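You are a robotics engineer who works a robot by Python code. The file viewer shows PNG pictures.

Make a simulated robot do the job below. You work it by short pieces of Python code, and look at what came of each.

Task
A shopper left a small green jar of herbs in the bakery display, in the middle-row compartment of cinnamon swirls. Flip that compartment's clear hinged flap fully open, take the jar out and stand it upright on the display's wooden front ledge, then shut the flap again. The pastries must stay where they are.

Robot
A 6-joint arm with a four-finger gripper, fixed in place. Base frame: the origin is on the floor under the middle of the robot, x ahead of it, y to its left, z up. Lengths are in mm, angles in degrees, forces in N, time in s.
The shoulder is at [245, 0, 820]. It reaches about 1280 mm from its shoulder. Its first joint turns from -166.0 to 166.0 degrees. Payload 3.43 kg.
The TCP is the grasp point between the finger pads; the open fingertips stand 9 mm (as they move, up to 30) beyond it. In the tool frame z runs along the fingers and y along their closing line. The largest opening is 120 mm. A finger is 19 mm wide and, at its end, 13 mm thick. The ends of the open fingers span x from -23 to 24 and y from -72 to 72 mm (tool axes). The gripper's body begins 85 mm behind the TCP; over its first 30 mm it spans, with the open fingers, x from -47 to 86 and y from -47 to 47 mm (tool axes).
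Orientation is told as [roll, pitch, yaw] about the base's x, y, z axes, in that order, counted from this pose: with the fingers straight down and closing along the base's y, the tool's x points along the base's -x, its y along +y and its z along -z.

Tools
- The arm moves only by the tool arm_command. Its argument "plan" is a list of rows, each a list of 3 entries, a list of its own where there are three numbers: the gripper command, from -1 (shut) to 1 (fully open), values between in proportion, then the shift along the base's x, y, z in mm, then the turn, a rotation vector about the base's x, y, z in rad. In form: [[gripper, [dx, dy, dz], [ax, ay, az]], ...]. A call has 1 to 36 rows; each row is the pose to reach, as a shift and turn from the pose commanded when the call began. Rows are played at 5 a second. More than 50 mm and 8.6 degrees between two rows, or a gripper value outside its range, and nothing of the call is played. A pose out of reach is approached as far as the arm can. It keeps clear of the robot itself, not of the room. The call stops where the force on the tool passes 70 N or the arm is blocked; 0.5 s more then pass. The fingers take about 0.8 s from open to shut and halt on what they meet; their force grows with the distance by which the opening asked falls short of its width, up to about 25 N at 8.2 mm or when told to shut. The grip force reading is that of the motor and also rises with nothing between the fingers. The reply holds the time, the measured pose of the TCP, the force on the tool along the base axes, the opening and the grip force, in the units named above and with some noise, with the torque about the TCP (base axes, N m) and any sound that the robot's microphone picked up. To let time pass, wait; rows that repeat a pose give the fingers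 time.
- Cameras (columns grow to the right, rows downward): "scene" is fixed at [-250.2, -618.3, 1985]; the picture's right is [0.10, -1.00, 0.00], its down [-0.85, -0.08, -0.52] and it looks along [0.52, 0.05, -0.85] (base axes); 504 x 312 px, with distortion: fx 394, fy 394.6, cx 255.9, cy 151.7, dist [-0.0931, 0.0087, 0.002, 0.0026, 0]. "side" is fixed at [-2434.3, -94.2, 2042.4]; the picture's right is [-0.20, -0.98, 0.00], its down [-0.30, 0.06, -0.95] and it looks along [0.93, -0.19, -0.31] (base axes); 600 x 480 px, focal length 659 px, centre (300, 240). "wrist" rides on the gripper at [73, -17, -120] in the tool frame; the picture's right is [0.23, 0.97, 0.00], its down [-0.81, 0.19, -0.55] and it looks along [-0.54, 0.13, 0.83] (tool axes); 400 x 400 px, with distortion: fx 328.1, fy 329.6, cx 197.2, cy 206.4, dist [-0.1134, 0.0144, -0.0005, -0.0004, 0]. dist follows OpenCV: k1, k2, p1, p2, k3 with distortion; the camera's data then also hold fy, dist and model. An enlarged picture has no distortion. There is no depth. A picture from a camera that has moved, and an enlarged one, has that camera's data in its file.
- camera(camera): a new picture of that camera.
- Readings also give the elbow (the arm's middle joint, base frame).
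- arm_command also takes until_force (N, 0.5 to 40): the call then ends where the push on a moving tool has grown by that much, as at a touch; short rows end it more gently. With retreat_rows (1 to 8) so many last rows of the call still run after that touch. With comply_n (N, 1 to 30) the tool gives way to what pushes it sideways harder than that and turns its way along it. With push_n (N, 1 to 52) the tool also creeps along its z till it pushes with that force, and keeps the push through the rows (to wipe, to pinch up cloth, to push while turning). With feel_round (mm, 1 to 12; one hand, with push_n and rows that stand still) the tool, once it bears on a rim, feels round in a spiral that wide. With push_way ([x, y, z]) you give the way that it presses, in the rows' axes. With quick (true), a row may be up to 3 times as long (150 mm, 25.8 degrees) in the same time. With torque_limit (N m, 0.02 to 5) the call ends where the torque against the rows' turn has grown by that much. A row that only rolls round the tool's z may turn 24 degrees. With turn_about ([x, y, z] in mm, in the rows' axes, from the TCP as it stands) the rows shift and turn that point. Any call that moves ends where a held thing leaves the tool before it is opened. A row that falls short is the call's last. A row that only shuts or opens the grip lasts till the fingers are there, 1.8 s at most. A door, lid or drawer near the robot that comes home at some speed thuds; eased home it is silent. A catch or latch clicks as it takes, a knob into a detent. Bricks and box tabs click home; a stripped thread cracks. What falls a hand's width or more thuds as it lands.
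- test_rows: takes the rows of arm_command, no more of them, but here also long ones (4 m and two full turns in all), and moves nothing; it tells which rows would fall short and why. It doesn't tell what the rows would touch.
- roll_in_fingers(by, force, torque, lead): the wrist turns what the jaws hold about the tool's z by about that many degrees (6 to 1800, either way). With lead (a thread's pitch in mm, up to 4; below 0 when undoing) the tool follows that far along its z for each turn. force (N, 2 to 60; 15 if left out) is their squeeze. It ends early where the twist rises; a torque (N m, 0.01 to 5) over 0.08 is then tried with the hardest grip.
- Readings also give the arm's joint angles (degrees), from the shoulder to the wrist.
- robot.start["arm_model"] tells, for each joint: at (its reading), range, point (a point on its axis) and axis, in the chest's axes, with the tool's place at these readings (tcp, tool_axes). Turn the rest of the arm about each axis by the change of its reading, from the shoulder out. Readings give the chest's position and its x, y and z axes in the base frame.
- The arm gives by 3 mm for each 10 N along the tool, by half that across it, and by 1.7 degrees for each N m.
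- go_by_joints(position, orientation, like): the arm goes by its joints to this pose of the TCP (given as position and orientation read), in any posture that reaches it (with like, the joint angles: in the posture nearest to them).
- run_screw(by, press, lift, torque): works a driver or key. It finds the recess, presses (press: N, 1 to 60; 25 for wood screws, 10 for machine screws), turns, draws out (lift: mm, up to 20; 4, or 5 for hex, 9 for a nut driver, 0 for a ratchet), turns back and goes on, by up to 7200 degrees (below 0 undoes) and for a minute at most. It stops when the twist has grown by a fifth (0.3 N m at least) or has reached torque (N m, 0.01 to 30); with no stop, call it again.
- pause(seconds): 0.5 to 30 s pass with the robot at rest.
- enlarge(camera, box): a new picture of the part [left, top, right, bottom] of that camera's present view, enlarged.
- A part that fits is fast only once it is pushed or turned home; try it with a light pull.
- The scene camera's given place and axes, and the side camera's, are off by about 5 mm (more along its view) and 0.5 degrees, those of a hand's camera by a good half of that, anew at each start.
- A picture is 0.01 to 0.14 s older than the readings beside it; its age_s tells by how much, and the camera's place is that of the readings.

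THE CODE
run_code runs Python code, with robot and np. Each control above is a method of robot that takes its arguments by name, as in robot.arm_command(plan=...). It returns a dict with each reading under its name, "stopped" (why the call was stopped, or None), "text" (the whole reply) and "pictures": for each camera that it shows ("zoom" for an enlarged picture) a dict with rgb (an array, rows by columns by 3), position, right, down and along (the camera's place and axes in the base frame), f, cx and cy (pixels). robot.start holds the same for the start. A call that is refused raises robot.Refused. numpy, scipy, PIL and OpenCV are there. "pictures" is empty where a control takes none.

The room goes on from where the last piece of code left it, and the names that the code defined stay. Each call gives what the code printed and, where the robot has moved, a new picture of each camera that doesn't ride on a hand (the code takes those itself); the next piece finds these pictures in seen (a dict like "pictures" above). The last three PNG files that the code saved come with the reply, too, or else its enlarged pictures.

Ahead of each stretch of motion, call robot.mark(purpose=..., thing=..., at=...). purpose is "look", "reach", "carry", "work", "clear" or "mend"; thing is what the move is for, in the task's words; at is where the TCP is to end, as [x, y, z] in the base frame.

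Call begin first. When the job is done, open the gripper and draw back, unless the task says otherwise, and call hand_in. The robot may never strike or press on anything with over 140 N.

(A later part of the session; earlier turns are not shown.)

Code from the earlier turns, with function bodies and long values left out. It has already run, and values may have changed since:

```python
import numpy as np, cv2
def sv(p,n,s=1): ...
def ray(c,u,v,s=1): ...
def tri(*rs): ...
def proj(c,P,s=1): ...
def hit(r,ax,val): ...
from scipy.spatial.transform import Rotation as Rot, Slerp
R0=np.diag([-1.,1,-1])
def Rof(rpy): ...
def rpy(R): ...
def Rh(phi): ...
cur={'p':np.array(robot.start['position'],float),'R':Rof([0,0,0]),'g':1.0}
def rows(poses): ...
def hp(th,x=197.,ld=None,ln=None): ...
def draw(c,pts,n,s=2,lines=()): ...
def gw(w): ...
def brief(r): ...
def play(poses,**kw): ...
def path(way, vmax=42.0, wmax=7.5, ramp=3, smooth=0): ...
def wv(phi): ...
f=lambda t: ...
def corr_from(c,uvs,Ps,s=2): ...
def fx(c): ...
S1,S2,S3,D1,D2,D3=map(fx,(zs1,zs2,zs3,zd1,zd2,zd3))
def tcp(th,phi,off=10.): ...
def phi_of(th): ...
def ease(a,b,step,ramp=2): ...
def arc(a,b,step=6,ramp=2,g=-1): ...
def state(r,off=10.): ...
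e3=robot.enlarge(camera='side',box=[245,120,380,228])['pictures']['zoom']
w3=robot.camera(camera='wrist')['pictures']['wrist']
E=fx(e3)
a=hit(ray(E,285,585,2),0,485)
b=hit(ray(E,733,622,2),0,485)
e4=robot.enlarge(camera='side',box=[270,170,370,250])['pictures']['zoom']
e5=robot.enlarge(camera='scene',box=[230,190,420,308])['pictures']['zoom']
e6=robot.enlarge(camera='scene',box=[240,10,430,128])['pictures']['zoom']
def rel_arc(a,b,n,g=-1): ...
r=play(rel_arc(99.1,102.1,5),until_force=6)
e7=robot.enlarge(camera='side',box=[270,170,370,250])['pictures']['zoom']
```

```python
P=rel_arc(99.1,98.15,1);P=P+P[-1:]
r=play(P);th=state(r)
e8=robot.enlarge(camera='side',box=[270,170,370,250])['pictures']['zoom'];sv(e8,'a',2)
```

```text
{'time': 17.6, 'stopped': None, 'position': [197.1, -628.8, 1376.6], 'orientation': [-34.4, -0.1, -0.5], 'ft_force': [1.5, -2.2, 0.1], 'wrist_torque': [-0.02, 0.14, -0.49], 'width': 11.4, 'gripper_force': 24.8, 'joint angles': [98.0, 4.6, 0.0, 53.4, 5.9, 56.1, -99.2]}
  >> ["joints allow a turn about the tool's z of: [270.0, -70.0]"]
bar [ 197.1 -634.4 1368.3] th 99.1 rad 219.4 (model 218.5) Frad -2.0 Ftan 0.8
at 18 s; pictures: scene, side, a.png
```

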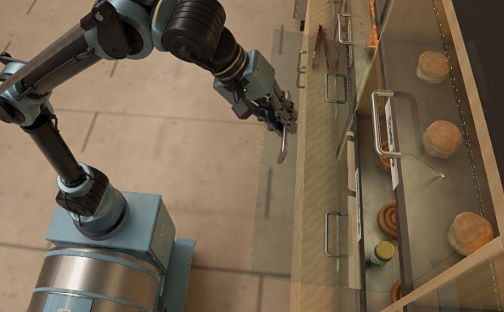

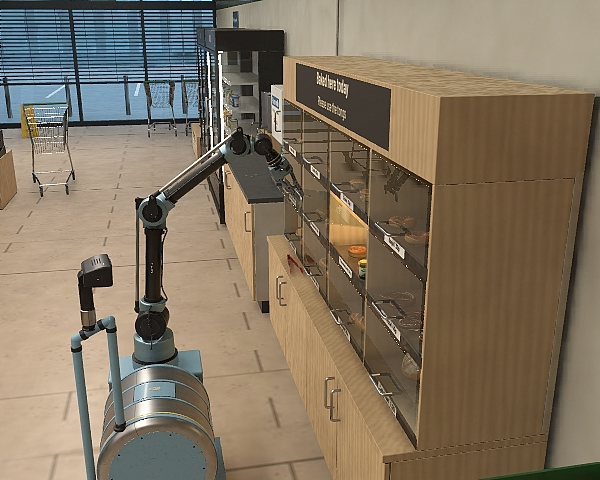

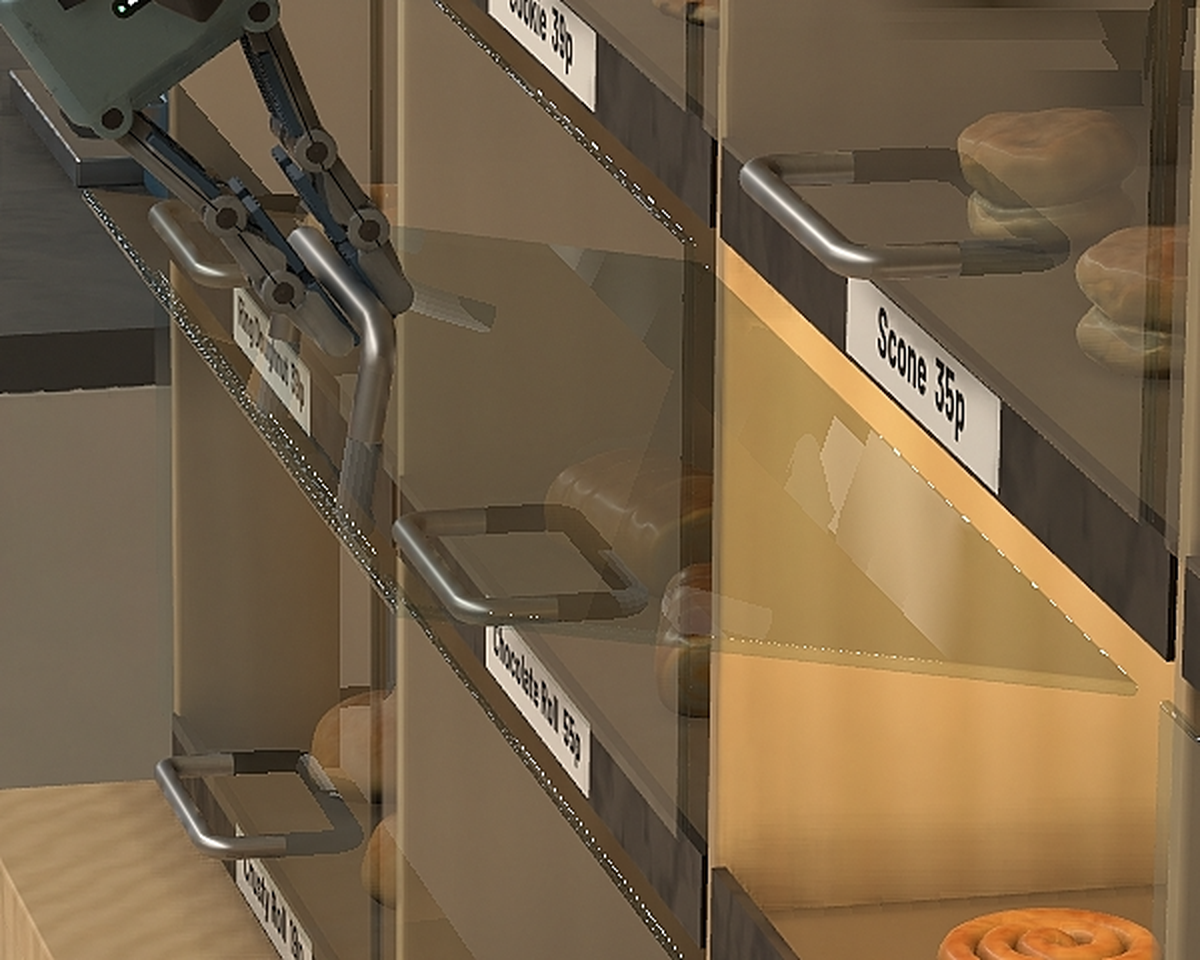

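```python
bar_open=np.array([197.1,-634.4,1368.3]);rel_pose=(np.array(r['position']),Rof(r['orientation']))
j1=fx(robot.enlarge(camera='scene',box=[345,195,465,270])['pictures']['zoom'])
j2=fx(robot.enlarge(camera='side',box=[325,235,395,291])['pictures']['zoom'])
j3=fx(robot.enlarge(camera='scene',box=[345,237,465,312])['pictures']['zoom'])
def circ(c,rad,n=24): return [np.array(c)+rad*np.array([np.cos(a),np.sin(a),0]) for a in np.linspace(0,2*np.pi,n,endpoint=False)]
J=np.array([52.5,-889.5])
print(hit(ray(S2,626,324,2),2,1096),hit(ray(D1,709,434,2),0,52.5))
print('swirl',hit(ray(S2,712,62,2),2,1048),hit(ray(S2,552,95,2),2,1030),hit(ray(S2,700,252,2),2,1025))
pts=circ([*J,1096],22.5)+circ([*J,1015],24)
draw(j1,pts,'a');draw(j2,pts,'b');draw(j3,pts,'c')
```

```text
[  52.3 -892.  1096. ] [  52.5 -887.1 1096. ]
swirl [ 156.  -940.3 1048. ] [ 147.6 -894.6 1030. ] [ 101.7 -938.7 1025. ]
at 18 s; pictures: a.png, b.png, c.png
```

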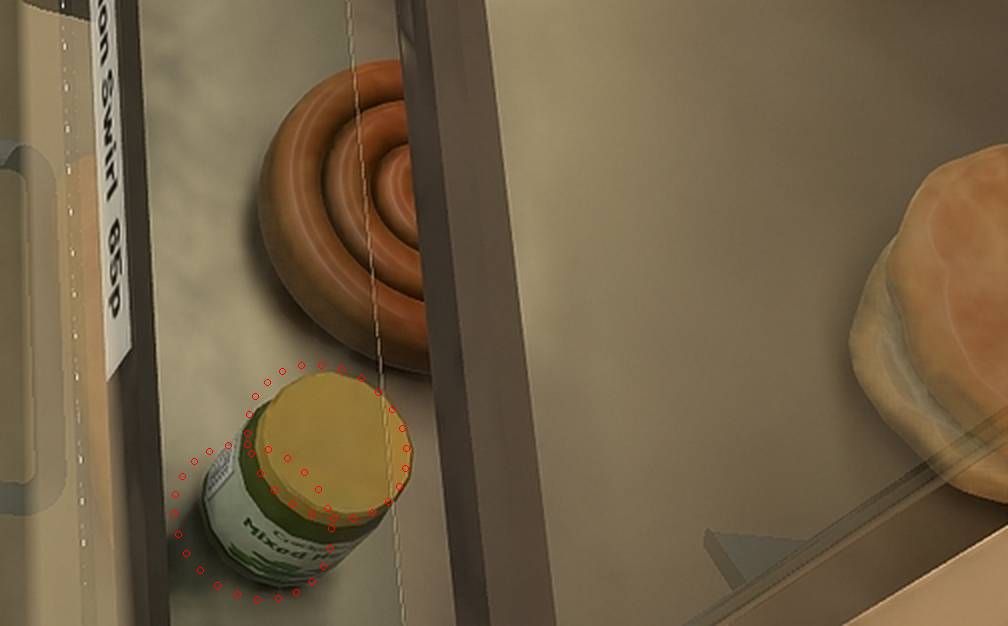

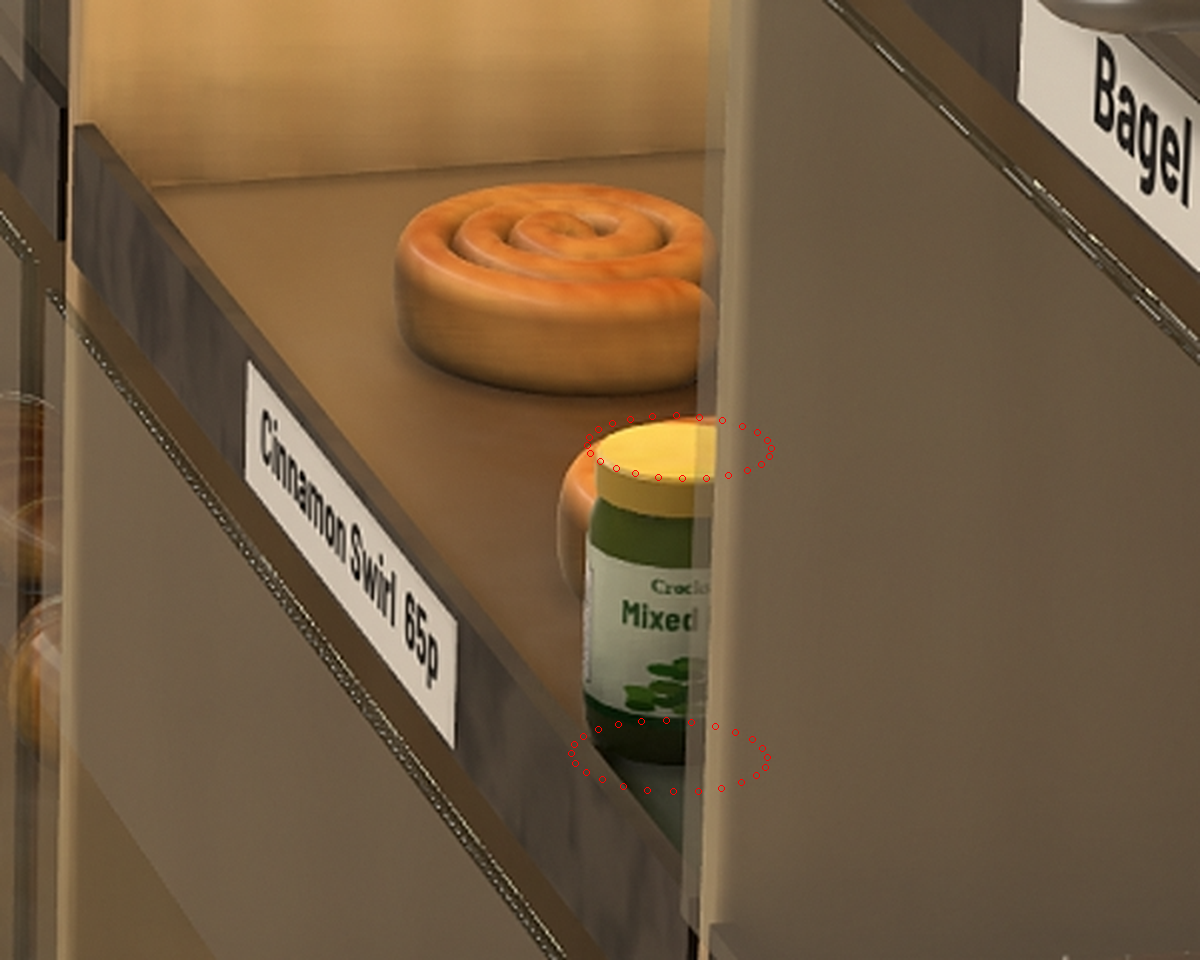

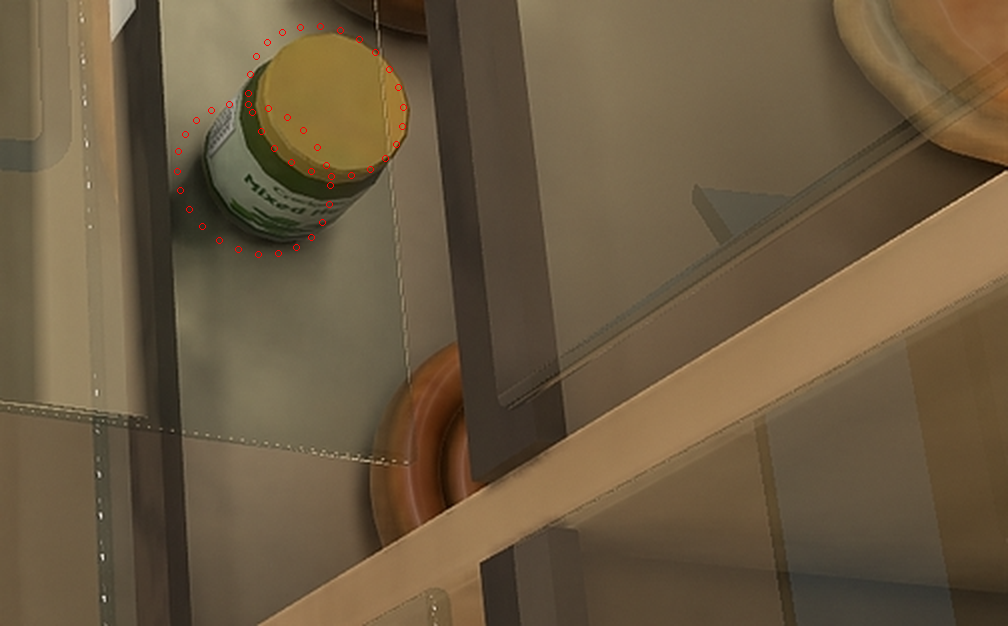

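```python
def Rj(phi,roll=90): return Rot.from_euler('x',-(90-phi),degrees=True).as_matrix()@Rot.from_euler('z',-roll,degrees=True).as_matrix()@R0
cur.update(p=np.array(r['position'],float),R=Rh(56))
A=cur['p']+45*wv(56);B=np.array([175,-535,1405.])
robot.mark(purpose='clear',thing="handle of the open flap",at=[float(a) for a in B])
cur['g']=gw(30)
P=[(gw(30),cur['p'],cur['R'])]+path([(gw(30),A,Rh(56)),(gw(42),B,Rj(49,15))],vmax=35,ramp=2,smooth=0.4)
print(len(P),robot.test_rows(plan=rows(P))['text'])
r=play(P)
e9=robot.enlarge(camera='side',box=[270,170,370,250])['pictures']['zoom'];sv(e9,'a',2)
```

```text
7 every row is in reach
{'time': 21.0, 'stopped': None, 'position': [174.8, -534.1, 1404.2], 'orientation': [-40.1, -9.4, -11.3], 'ft_force': [-0.1, -0.1, 0.4], 'wrist_torque': [0.01, 0.04, 0.0], 'width': 42.8, 'gripper_force': 0.0, 'joint angles': [103.6, -7.1, 0.0, 51.6, 12.1, 50.5, -92.9]}
  >> ["joints allow a turn about the tool's z of: [260.0, -80.0]"]
at 21 s; pictures: scene, side, a.png
```

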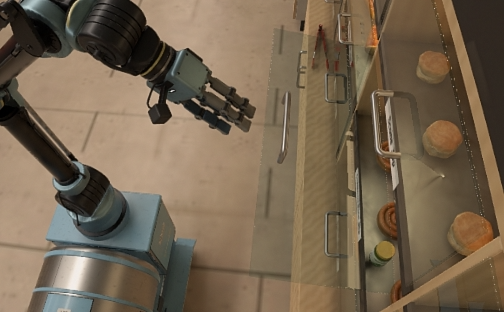

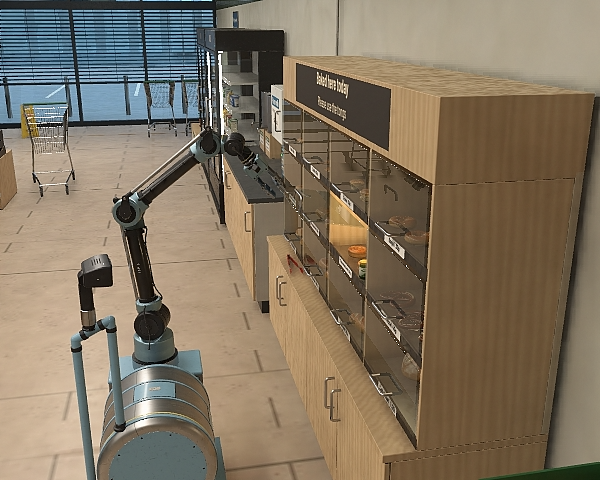

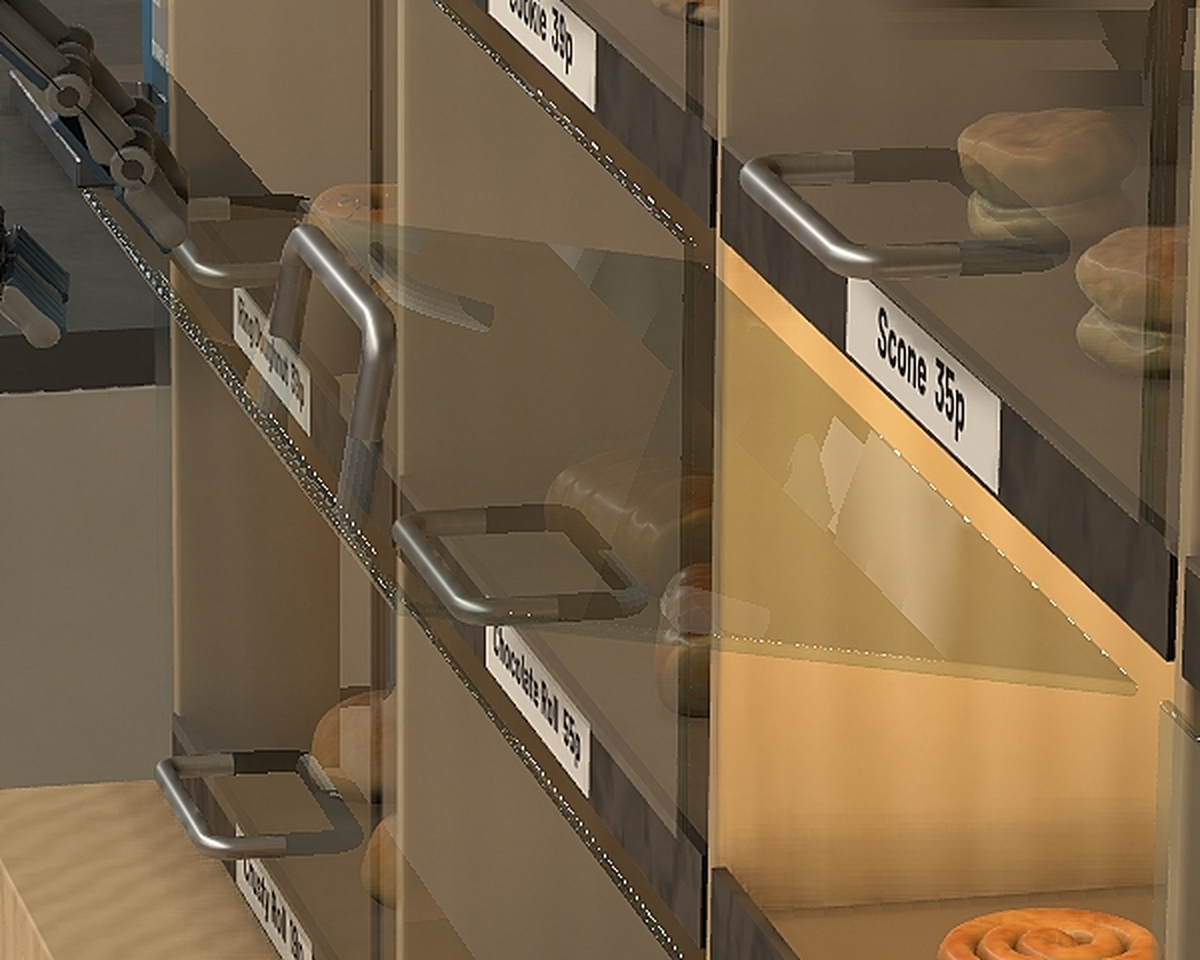

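```python
def box(x,y,z,n=5): return np.array([[a,b,c] for a in np.linspace(*x,n) for b in np.linspace(*y,n) for c in np.linspace(*z,n)])
def handpts(g,p,R):
    w=(g+1)*30
    T=np.vstack([box((-24,24),(-w-14,w+14),(0,30)),box((-24,24),(-w-22,w+22),(-45,0)),box((-24,24),(-max(w+22,42),max(w+22,42)),(-85,-45)),box((-47,47),(-47,47),(-160,-85)),box((50,98),(-38,5),(-155,-105)),box((-55,55),(-55,55),(-295,-195))])
    W=p+T@R.T;wc=p-243*R[:,2];u=wc-np.array([245,0,0]);u[2]=0;u/=np.linalg.norm(u)
    return np.vstack([W,wc-100*u+box((-50,50),(-55,55),(-55,95))])
def clear(P):
    a=np.array([-843,1295.]);b=np.array([-594,1330.]);out=[]
    for g,p,R in P:
        W=handpts(g,p,R)[:,1:];t=np.clip((W-a)@(b-a)/((b-a)@(b-a)),0,1)
        out.append(int(np.linalg.norm(W-a-t[:,None]*(b-a),axis=1).min()))
    return out
PH=22
Jg=np.array([52,-891,1068.]);gj=Jg+12*wv(PH);prej=gj+95*wv(PH)
P=path([(gw(55),np.array([135,-522,1310.]),Rj(38,45)),(gw(66),np.array([95,-560,1215.]),Rj(28,72)),(gw(74),prej+110*wv(PH),Rj(PH)),(gw(74),prej,Rj(PH))],vmax=44,wmax=8,ramp=2,smooth=1.2)
print(len(P),clear(P),robot.test_rows(plan=rows(P))['text'])
place=np.array([30,-785,750.])+12*wv(PH)
Q=[(0,gj,Rj(PH)),(0,gj+[0,0,35],Rj(PH)),(0,gj+[0,130,35],Rj(PH)),(0,place,Rj(PH)),(0,place+90*wv(PH),Rj(PH))]
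print(clear(Q),robot.test_rows(plan=rows(P+Q))['text'])
assert min(clear(P))>20
robot.mark(purpose='reach',thing="small green jar of herbs",at=[float(a) for a in gj])
r=play(P)
w4=robot.camera(camera='wrist')['pictures']['wrist']
J=Jg[:2];draw(w4,circ([*J,1096],21)+circ([*J,1020],22.5),'a',2.5)
e9=robot.enlarge(camera='side',box=[230,180,380,300])['pictures']['zoom'];sv(e9,'b',2)
```

```text
16 [60, 50, 36, 25, 15, 25, 38, 57, 73, 65, 70, 78, 76, 76, 77, 76] every row is in reach
[68, 33, 93, 398, 392] every row is in reach
Traceback (most recent call last):
  File "code19", line 21, in <module>
    assert min(clear(P))>20
           ^^^^^^^^^^^^^^^^
AssertionError
at 21 s; pictures: scene, side
```

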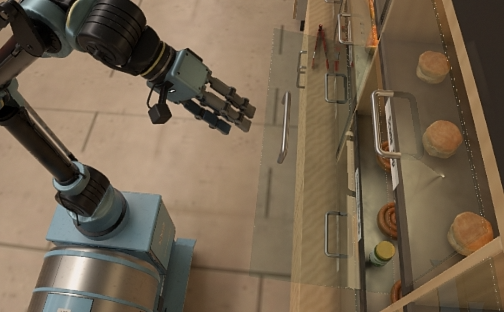

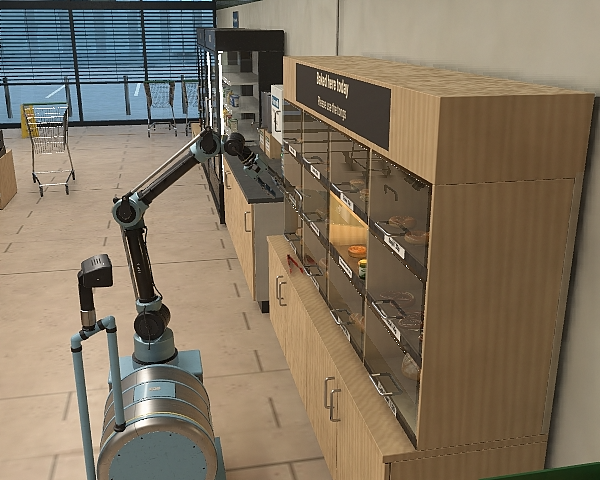

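```python
P=path([(gw(48),np.array([140,-495,1325.]),Rj(39,45)),(gw(62),np.array([95,-550,1215.]),Rj(28,75)),(gw(74),prej+110*wv(PH),Rj(PH)),(gw(74),prej,Rj(PH))],vmax=44,wmax=8,ramp=2,smooth=1.2)
print(len(P),clear(P),robot.test_rows(plan=rows(P))['text'])
assert min(clear(P))>30
robot.mark(purpose='reach',thing="small green jar of herbs",at=[float(a) for a in gj])
r=play(P)
w4=robot.camera(camera='wrist')['pictures']['wrist']
J=Jg[:2];draw(w4,circ([*J,1096],21)+circ([*J,1020],22.5),'a',2.5)
e9=robot.enlarge(camera='side',box=[230,180,380,300])['pictures']['zoom'];sv(e9,'b',2)
```

```text
17 [62, 57, 51, 47, 42, 38, 43, 56, 72, 78, 69, 74, 79, 76, 76, 77, 76] every row is in reach
{'time': 25.5, 'stopped': None, 'position': [50.8, -791.9, 1107.3], 'orientation': [-0.9, -68.0, -89.1], 'ft_force': [-0.7, -0.3, -1.0], 'wrist_torque': [-0.03, -0.01, -0.01], 'width': 73.8, 'gripper_force': 0.1, 'joint angles': [110.3, 8.9, 0.0, 104.9, 41.0, 29.8, -44.5]}
  >> ["joints allow a turn about the tool's z of: [210.0, -130.0]"]
at 26 s; pictures: scene, side, a.png, b.png
```

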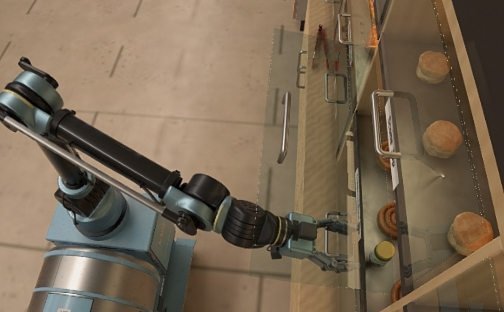

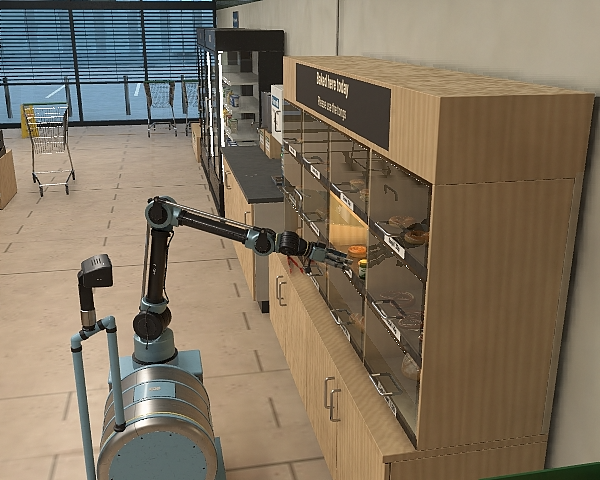

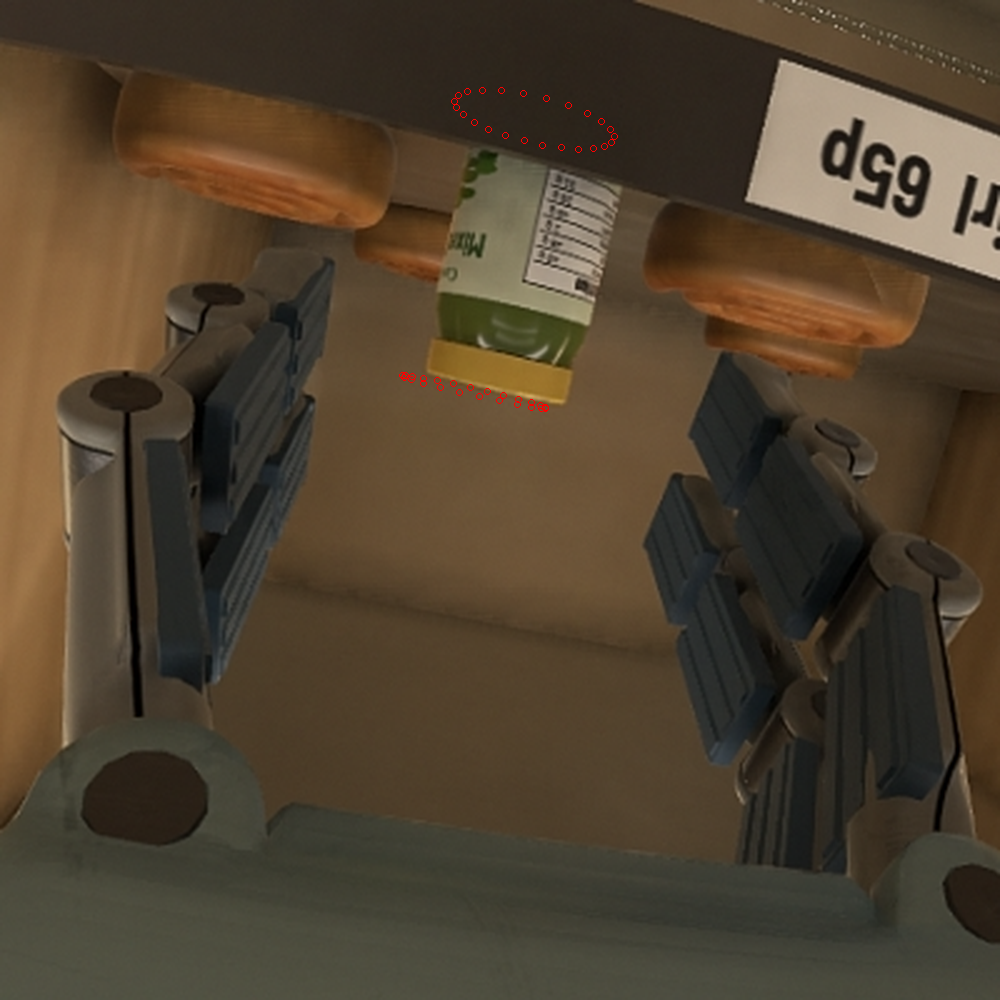

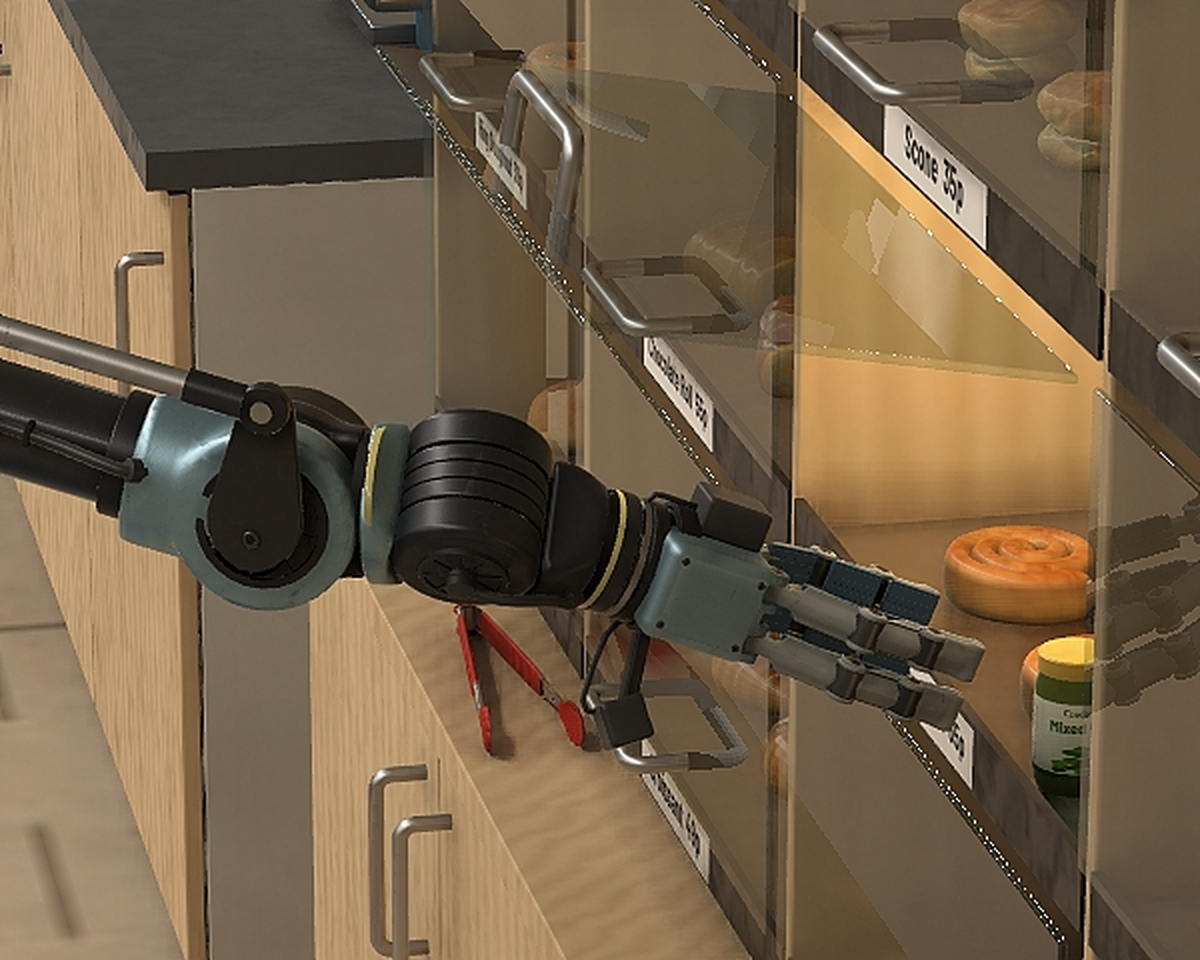

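```python
print(hit(ray(w4,497,387,2.5),1,-891),hit(ray(w4,746,202,2.5),1,-848),hit(ray(w4,550,165,2.5),1,-848))
print(tri(ray(w4,497,387,2.5),ray(S2,626,324,2),ray(D1,709,434,2)))
print(np.linalg.norm(hit(ray(w4,439,290,2.5),1,-891)-hit(ray(w4,590,326,2.5),1,-891)))
k1=fx(robot.enlarge(camera='scene',box=[290,205,410,280])['pictures']['zoom'])
Rs=Rof(r['orientation']);ps=np.array(r['position'])
tp=[ps+Rs@np.array([x,y,29]) for x in(-23,24) for y in(-37,37)]
draw(k1,tp+circ([56.5,-891,1094],21),'a');draw(w4,tp+circ([56.5,-891,1094],21),'b',2.5)
```

```text
[  58.  -891.  1093.3] [ 101.5 -848.  1036.6] [  54.3 -848.  1040.3]
(array([  56. , -890.6, 1093.7]), [2.0, 3.7, 2.4])
44.20011312202718
at 26 s; pictures: a.png, b.png
```

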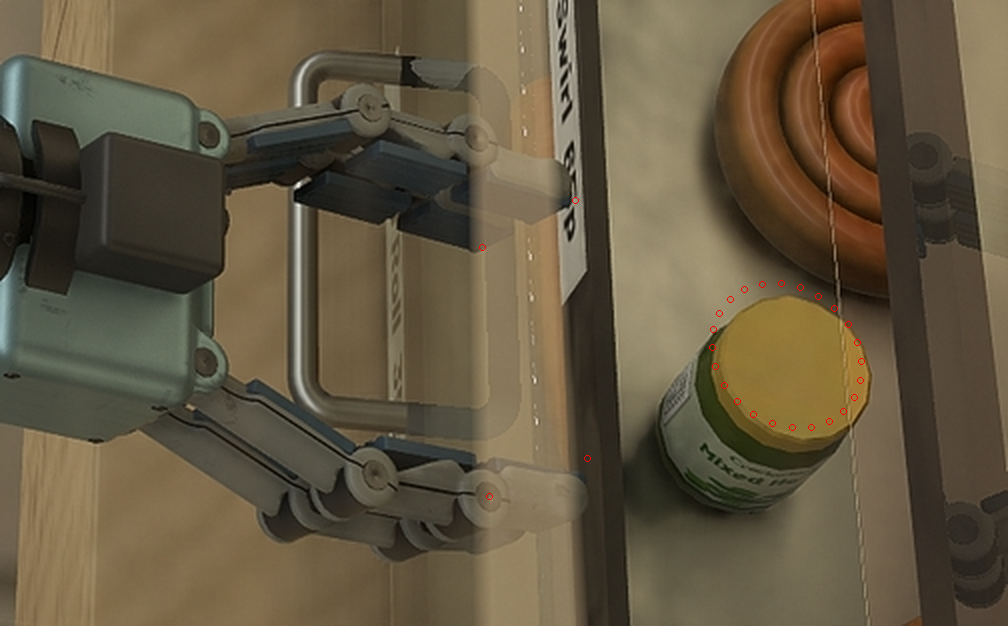

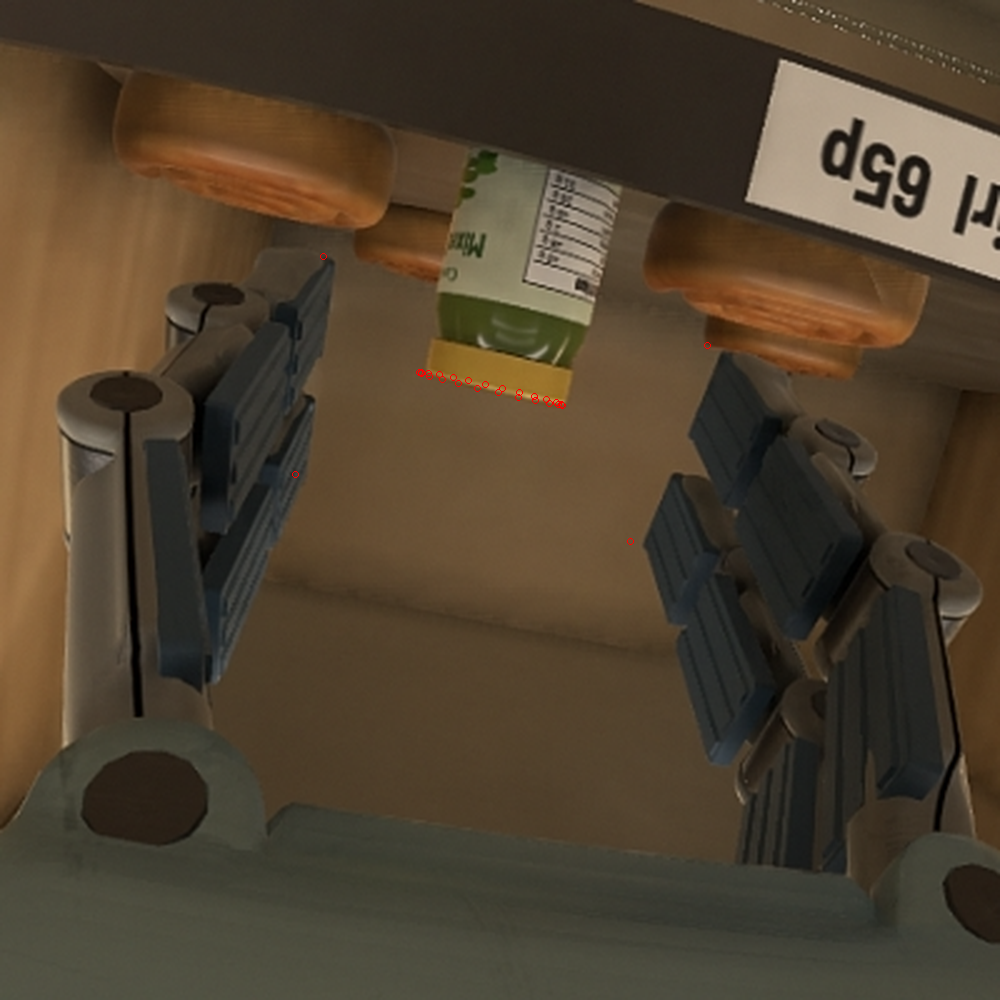

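```python
cur['p']=np.array(r['position'],float)
Jg=np.array([54.7,-892,1065.]);gj=Jg+12*wv(PH)
robot.mark(purpose='reach',thing="small green jar of herbs",at=[float(a) for a in gj])
P=path([(gw(68),gj,Rj(PH))],vmax=27,ramp=2)
P+=[(gw(52),gj,Rj(PH)),(gw(30),gj,Rj(PH))]
r=play(P)
w5=robot.camera(camera='wrist')['pictures']['wrist'];sv(w5,'a',2)
k2=fx(robot.enlarge(camera='scene',box=[310,205,430,280])['pictures']['zoom']);sv(k2,'b',2)
e9=robot.enlarge(camera='side',box=[240,180,390,300])['pictures']['zoom'];sv(e9,'c',2)
```

```text
{'time': 28.0, 'stopped': None, 'position': [57.7, -881.1, 1069.0], 'orientation': [-0.1, -67.9, -89.8], 'ft_force': [-0.5, 0.3, -0.6], 'wrist_torque': [-0.01, -0.01, -0.01], 'width': 43.5, 'gripper_force': 24.3, 'joint angles': [107.3, 19.2, 0.0, 107.1, 36.8, 27.9, -39.5]}
  >> ['mean force: [-0.32, -0.03, -0.22]', "joints allow a turn about the tool's z of: [210.0, -130.0]"]
at 28 s; pictures: scene, side, a.png, b.png, c.png
```

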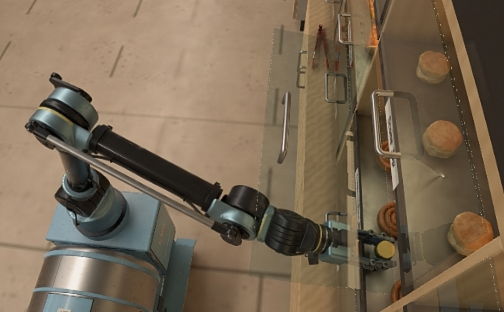

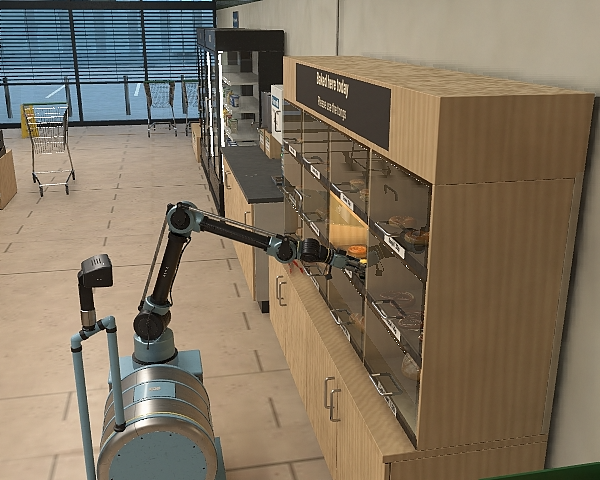

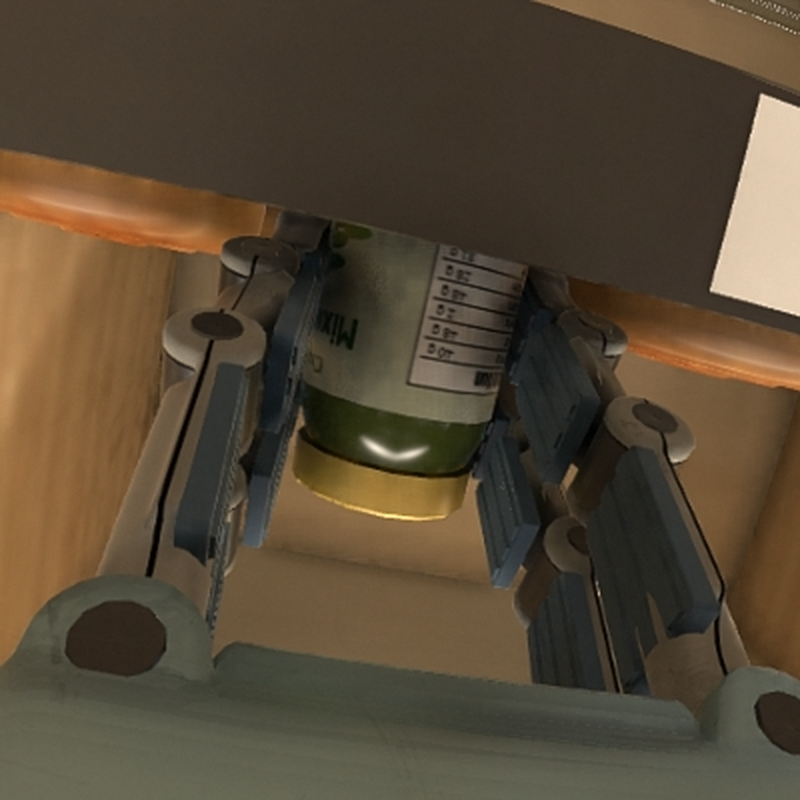

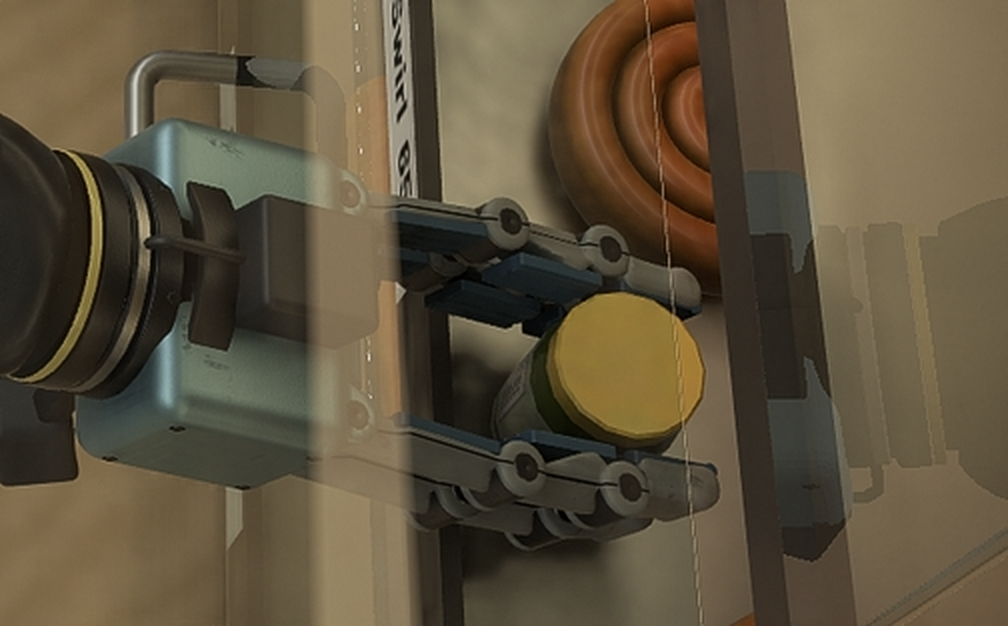

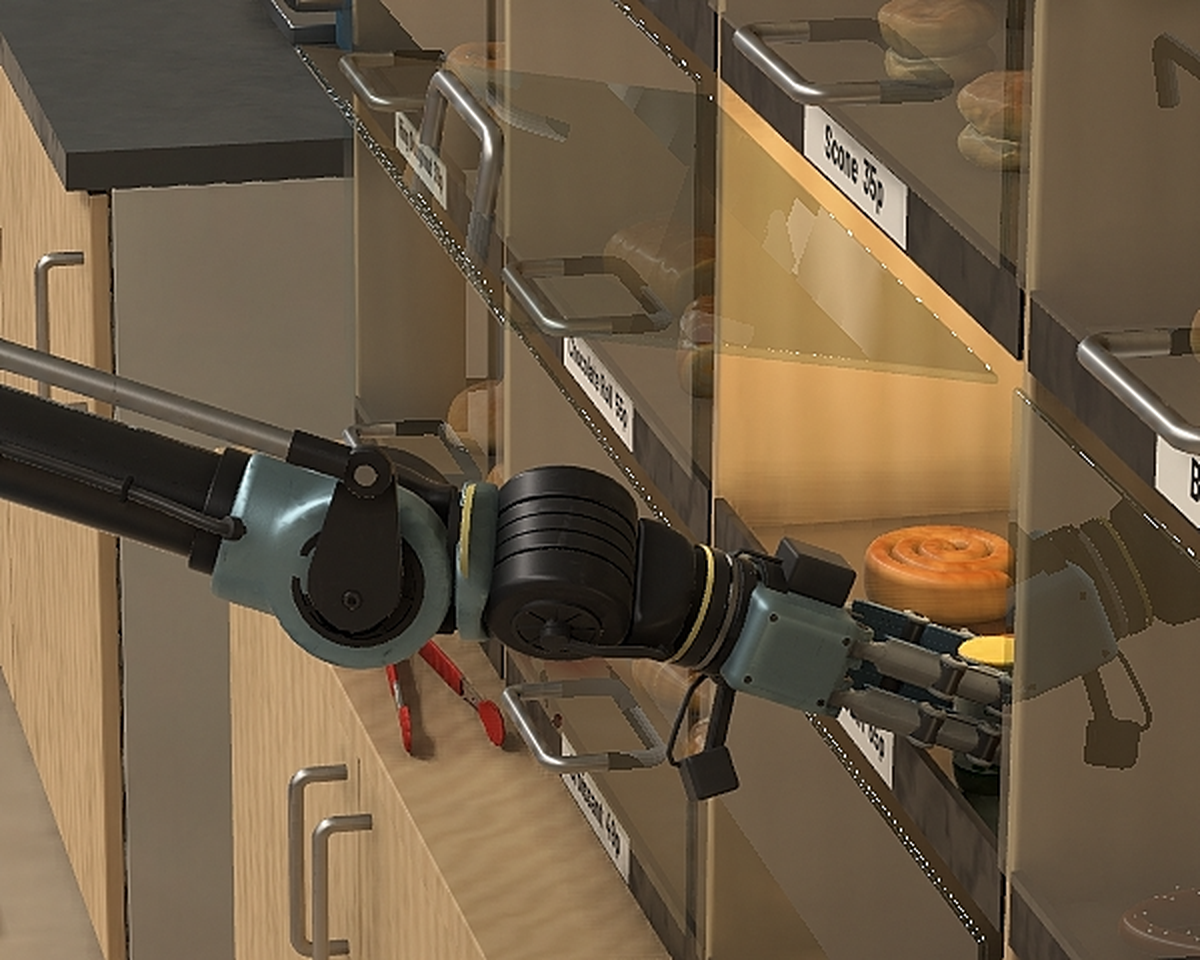

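```python
cur['p']=np.array(r['position'],float);G=gw(30);p0=cur['p'].copy()
place=np.array([35,-776,753.])
robot.mark(purpose='carry',thing="small green jar of herbs to the wooden front ledge",at=[float(a) for a in place])
P=[(G,p0+d,Rj(PH)) for d in ([0,0,8],[0,2,23],[0,14,34],[-1,40,37],[-2,72,36],[-3,98,27],[-5,108,0])]
z0=P[-1][1];z1_=place+[0,0,17]
fr=np.cumsum([40,44,44,44,44,38,27,14]);fr=fr/fr[-1]
P+=[(G,z0+(z1_-z0)*f,Rj(PH)) for f in fr]
print(clear(P),robot.test_rows(plan=rows(P))['text'])
r=play(P)
w6=robot.camera(camera='wrist')['pictures']['wrist'];sv(w6,'a',2)
k3=fx(robot.enlarge(camera='scene',box=[250,237,370,312])['pictures']['zoom']);sv(k3,'b',2)
e10=fx(robot.enlarge(camera='side',box=[280,295,380,375])['pictures']['zoom']);sv(e10,'c',2)
```

```text
[63, 48, 39, 42, 63, 89, 113, 143, 181, 221, 262, 305, 342, 368, 382] every row is in reach
{'time': 31.6, 'stopped': None, 'position': [33.2, -775.7, 769.4], 'orientation': [-0.1, -67.8, -89.8], 'ft_force': [-0.6, 0.4, -1.1], 'wrist_torque': [0.04, 0.04, -0.04], 'width': 43.5, 'gripper_force': 24.8, 'joint angles': [112.1, 32.4, 0.0, 149.1, 43.4, 31.1, -47.1]}
  >> ["joints allow a turn about the tool's z of: [210.0, -120.0]"]
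at 32 s; pictures: scene, side, a.png, b.png, c.png
```

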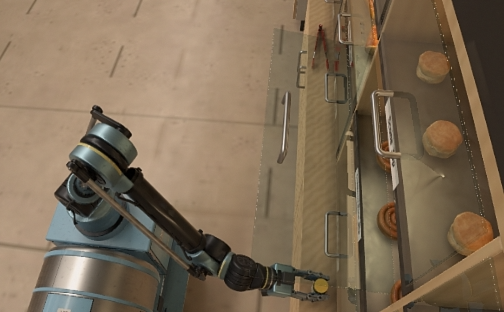

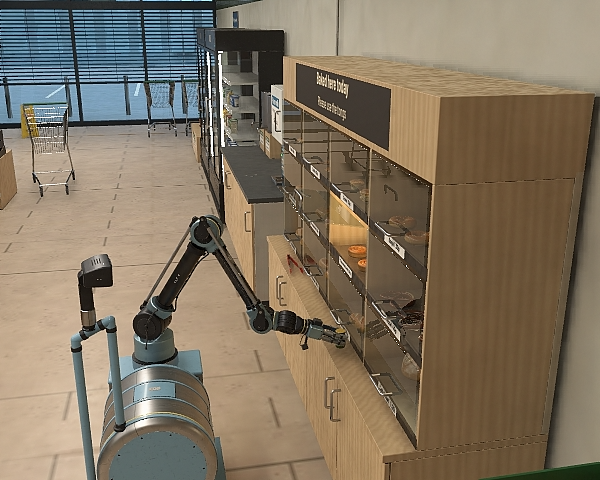

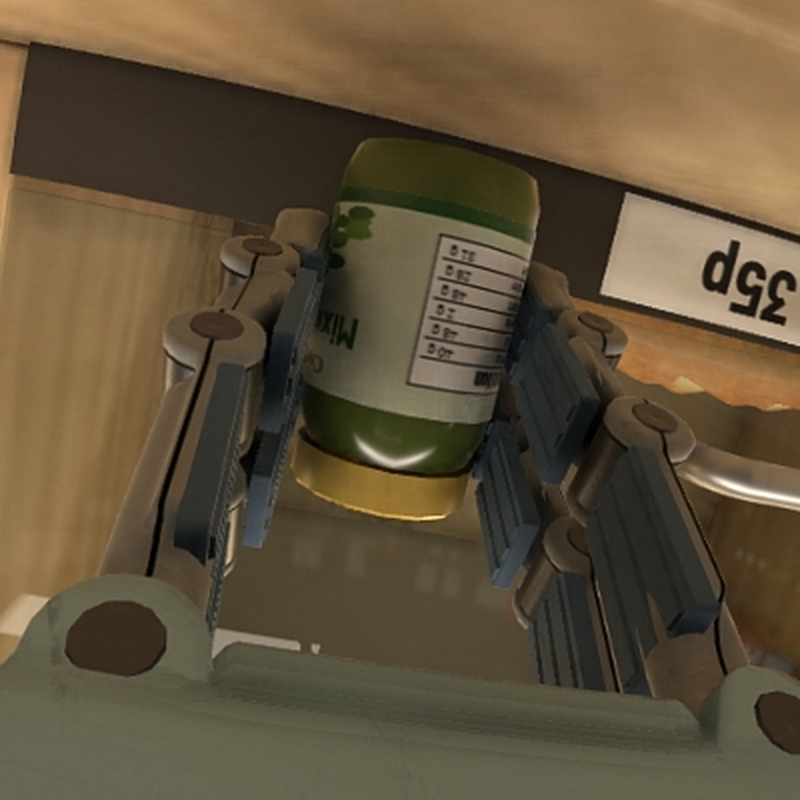

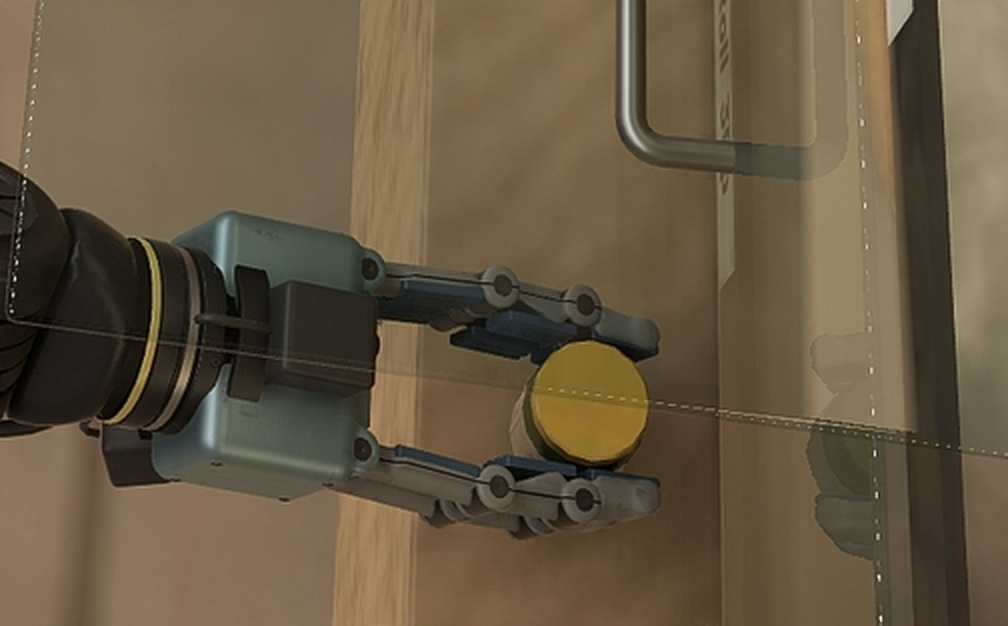

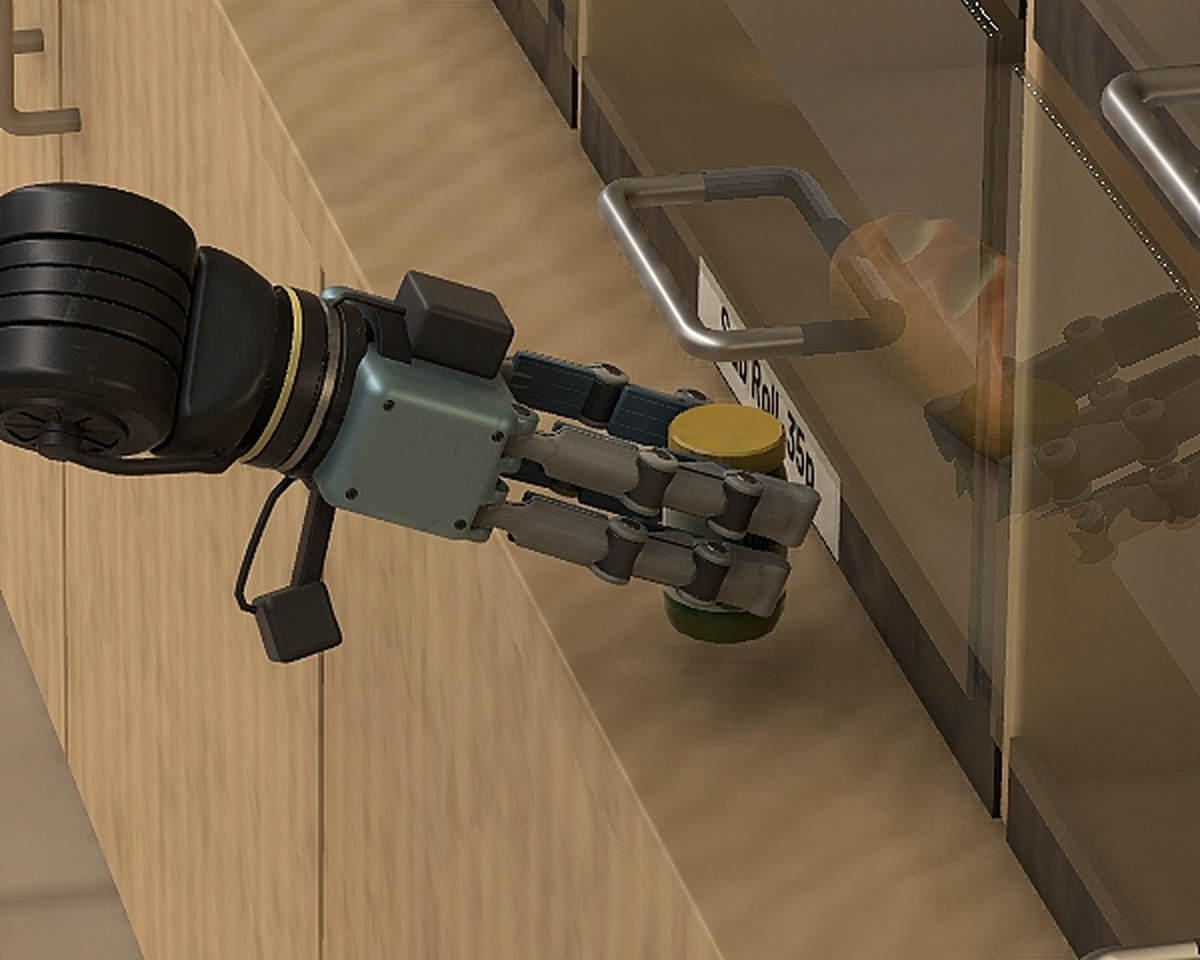

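```python
p0=cur['p'].copy()
P=[(G,p0-[0,0,d],Rj(PH)) for d in (5,10,13.5,16.5,19,21.5,24,26.5,29)]
r=play(P,until_force=3)
cur['R']=Rj(PH)
w7=robot.camera(camera='wrist')['pictures']['wrist'];sv(w7,'a',2)
e10=fx(robot.enlarge(camera='side',box=[280,295,380,375])['pictures']['zoom']);sv(e10,'c',2)
```

```text
{'time': 33.7, 'stopped': "stopped in row 8: the force on the tool changed by as much as was asked; the commanded pose now lies on the row's line, as far along as the tool got", 'position': [31.8, -774.2, 748.9], 'orientation': [-0.1, -67.9, -89.8], 'ft_force': [-0.4, -0.6, -1.8], 'wrist_torque': [0.02, 0.0, -0.01], 'width': 43.5, 'gripper_force': 24.4, 'joint angles': [112.2, 34.7, 0.0, 151.7, 43.5, 31.1, -47.1]}
  >> ["joints allow a turn about the tool's z of: [220.0, -120.0]", "stopped in row 8: the force on the tool changed by as much as was asked; the commanded pose now lies on the row's line, as far along as the tool got"]
at 34 s; pictures: scene, side, a.png, c.png
```

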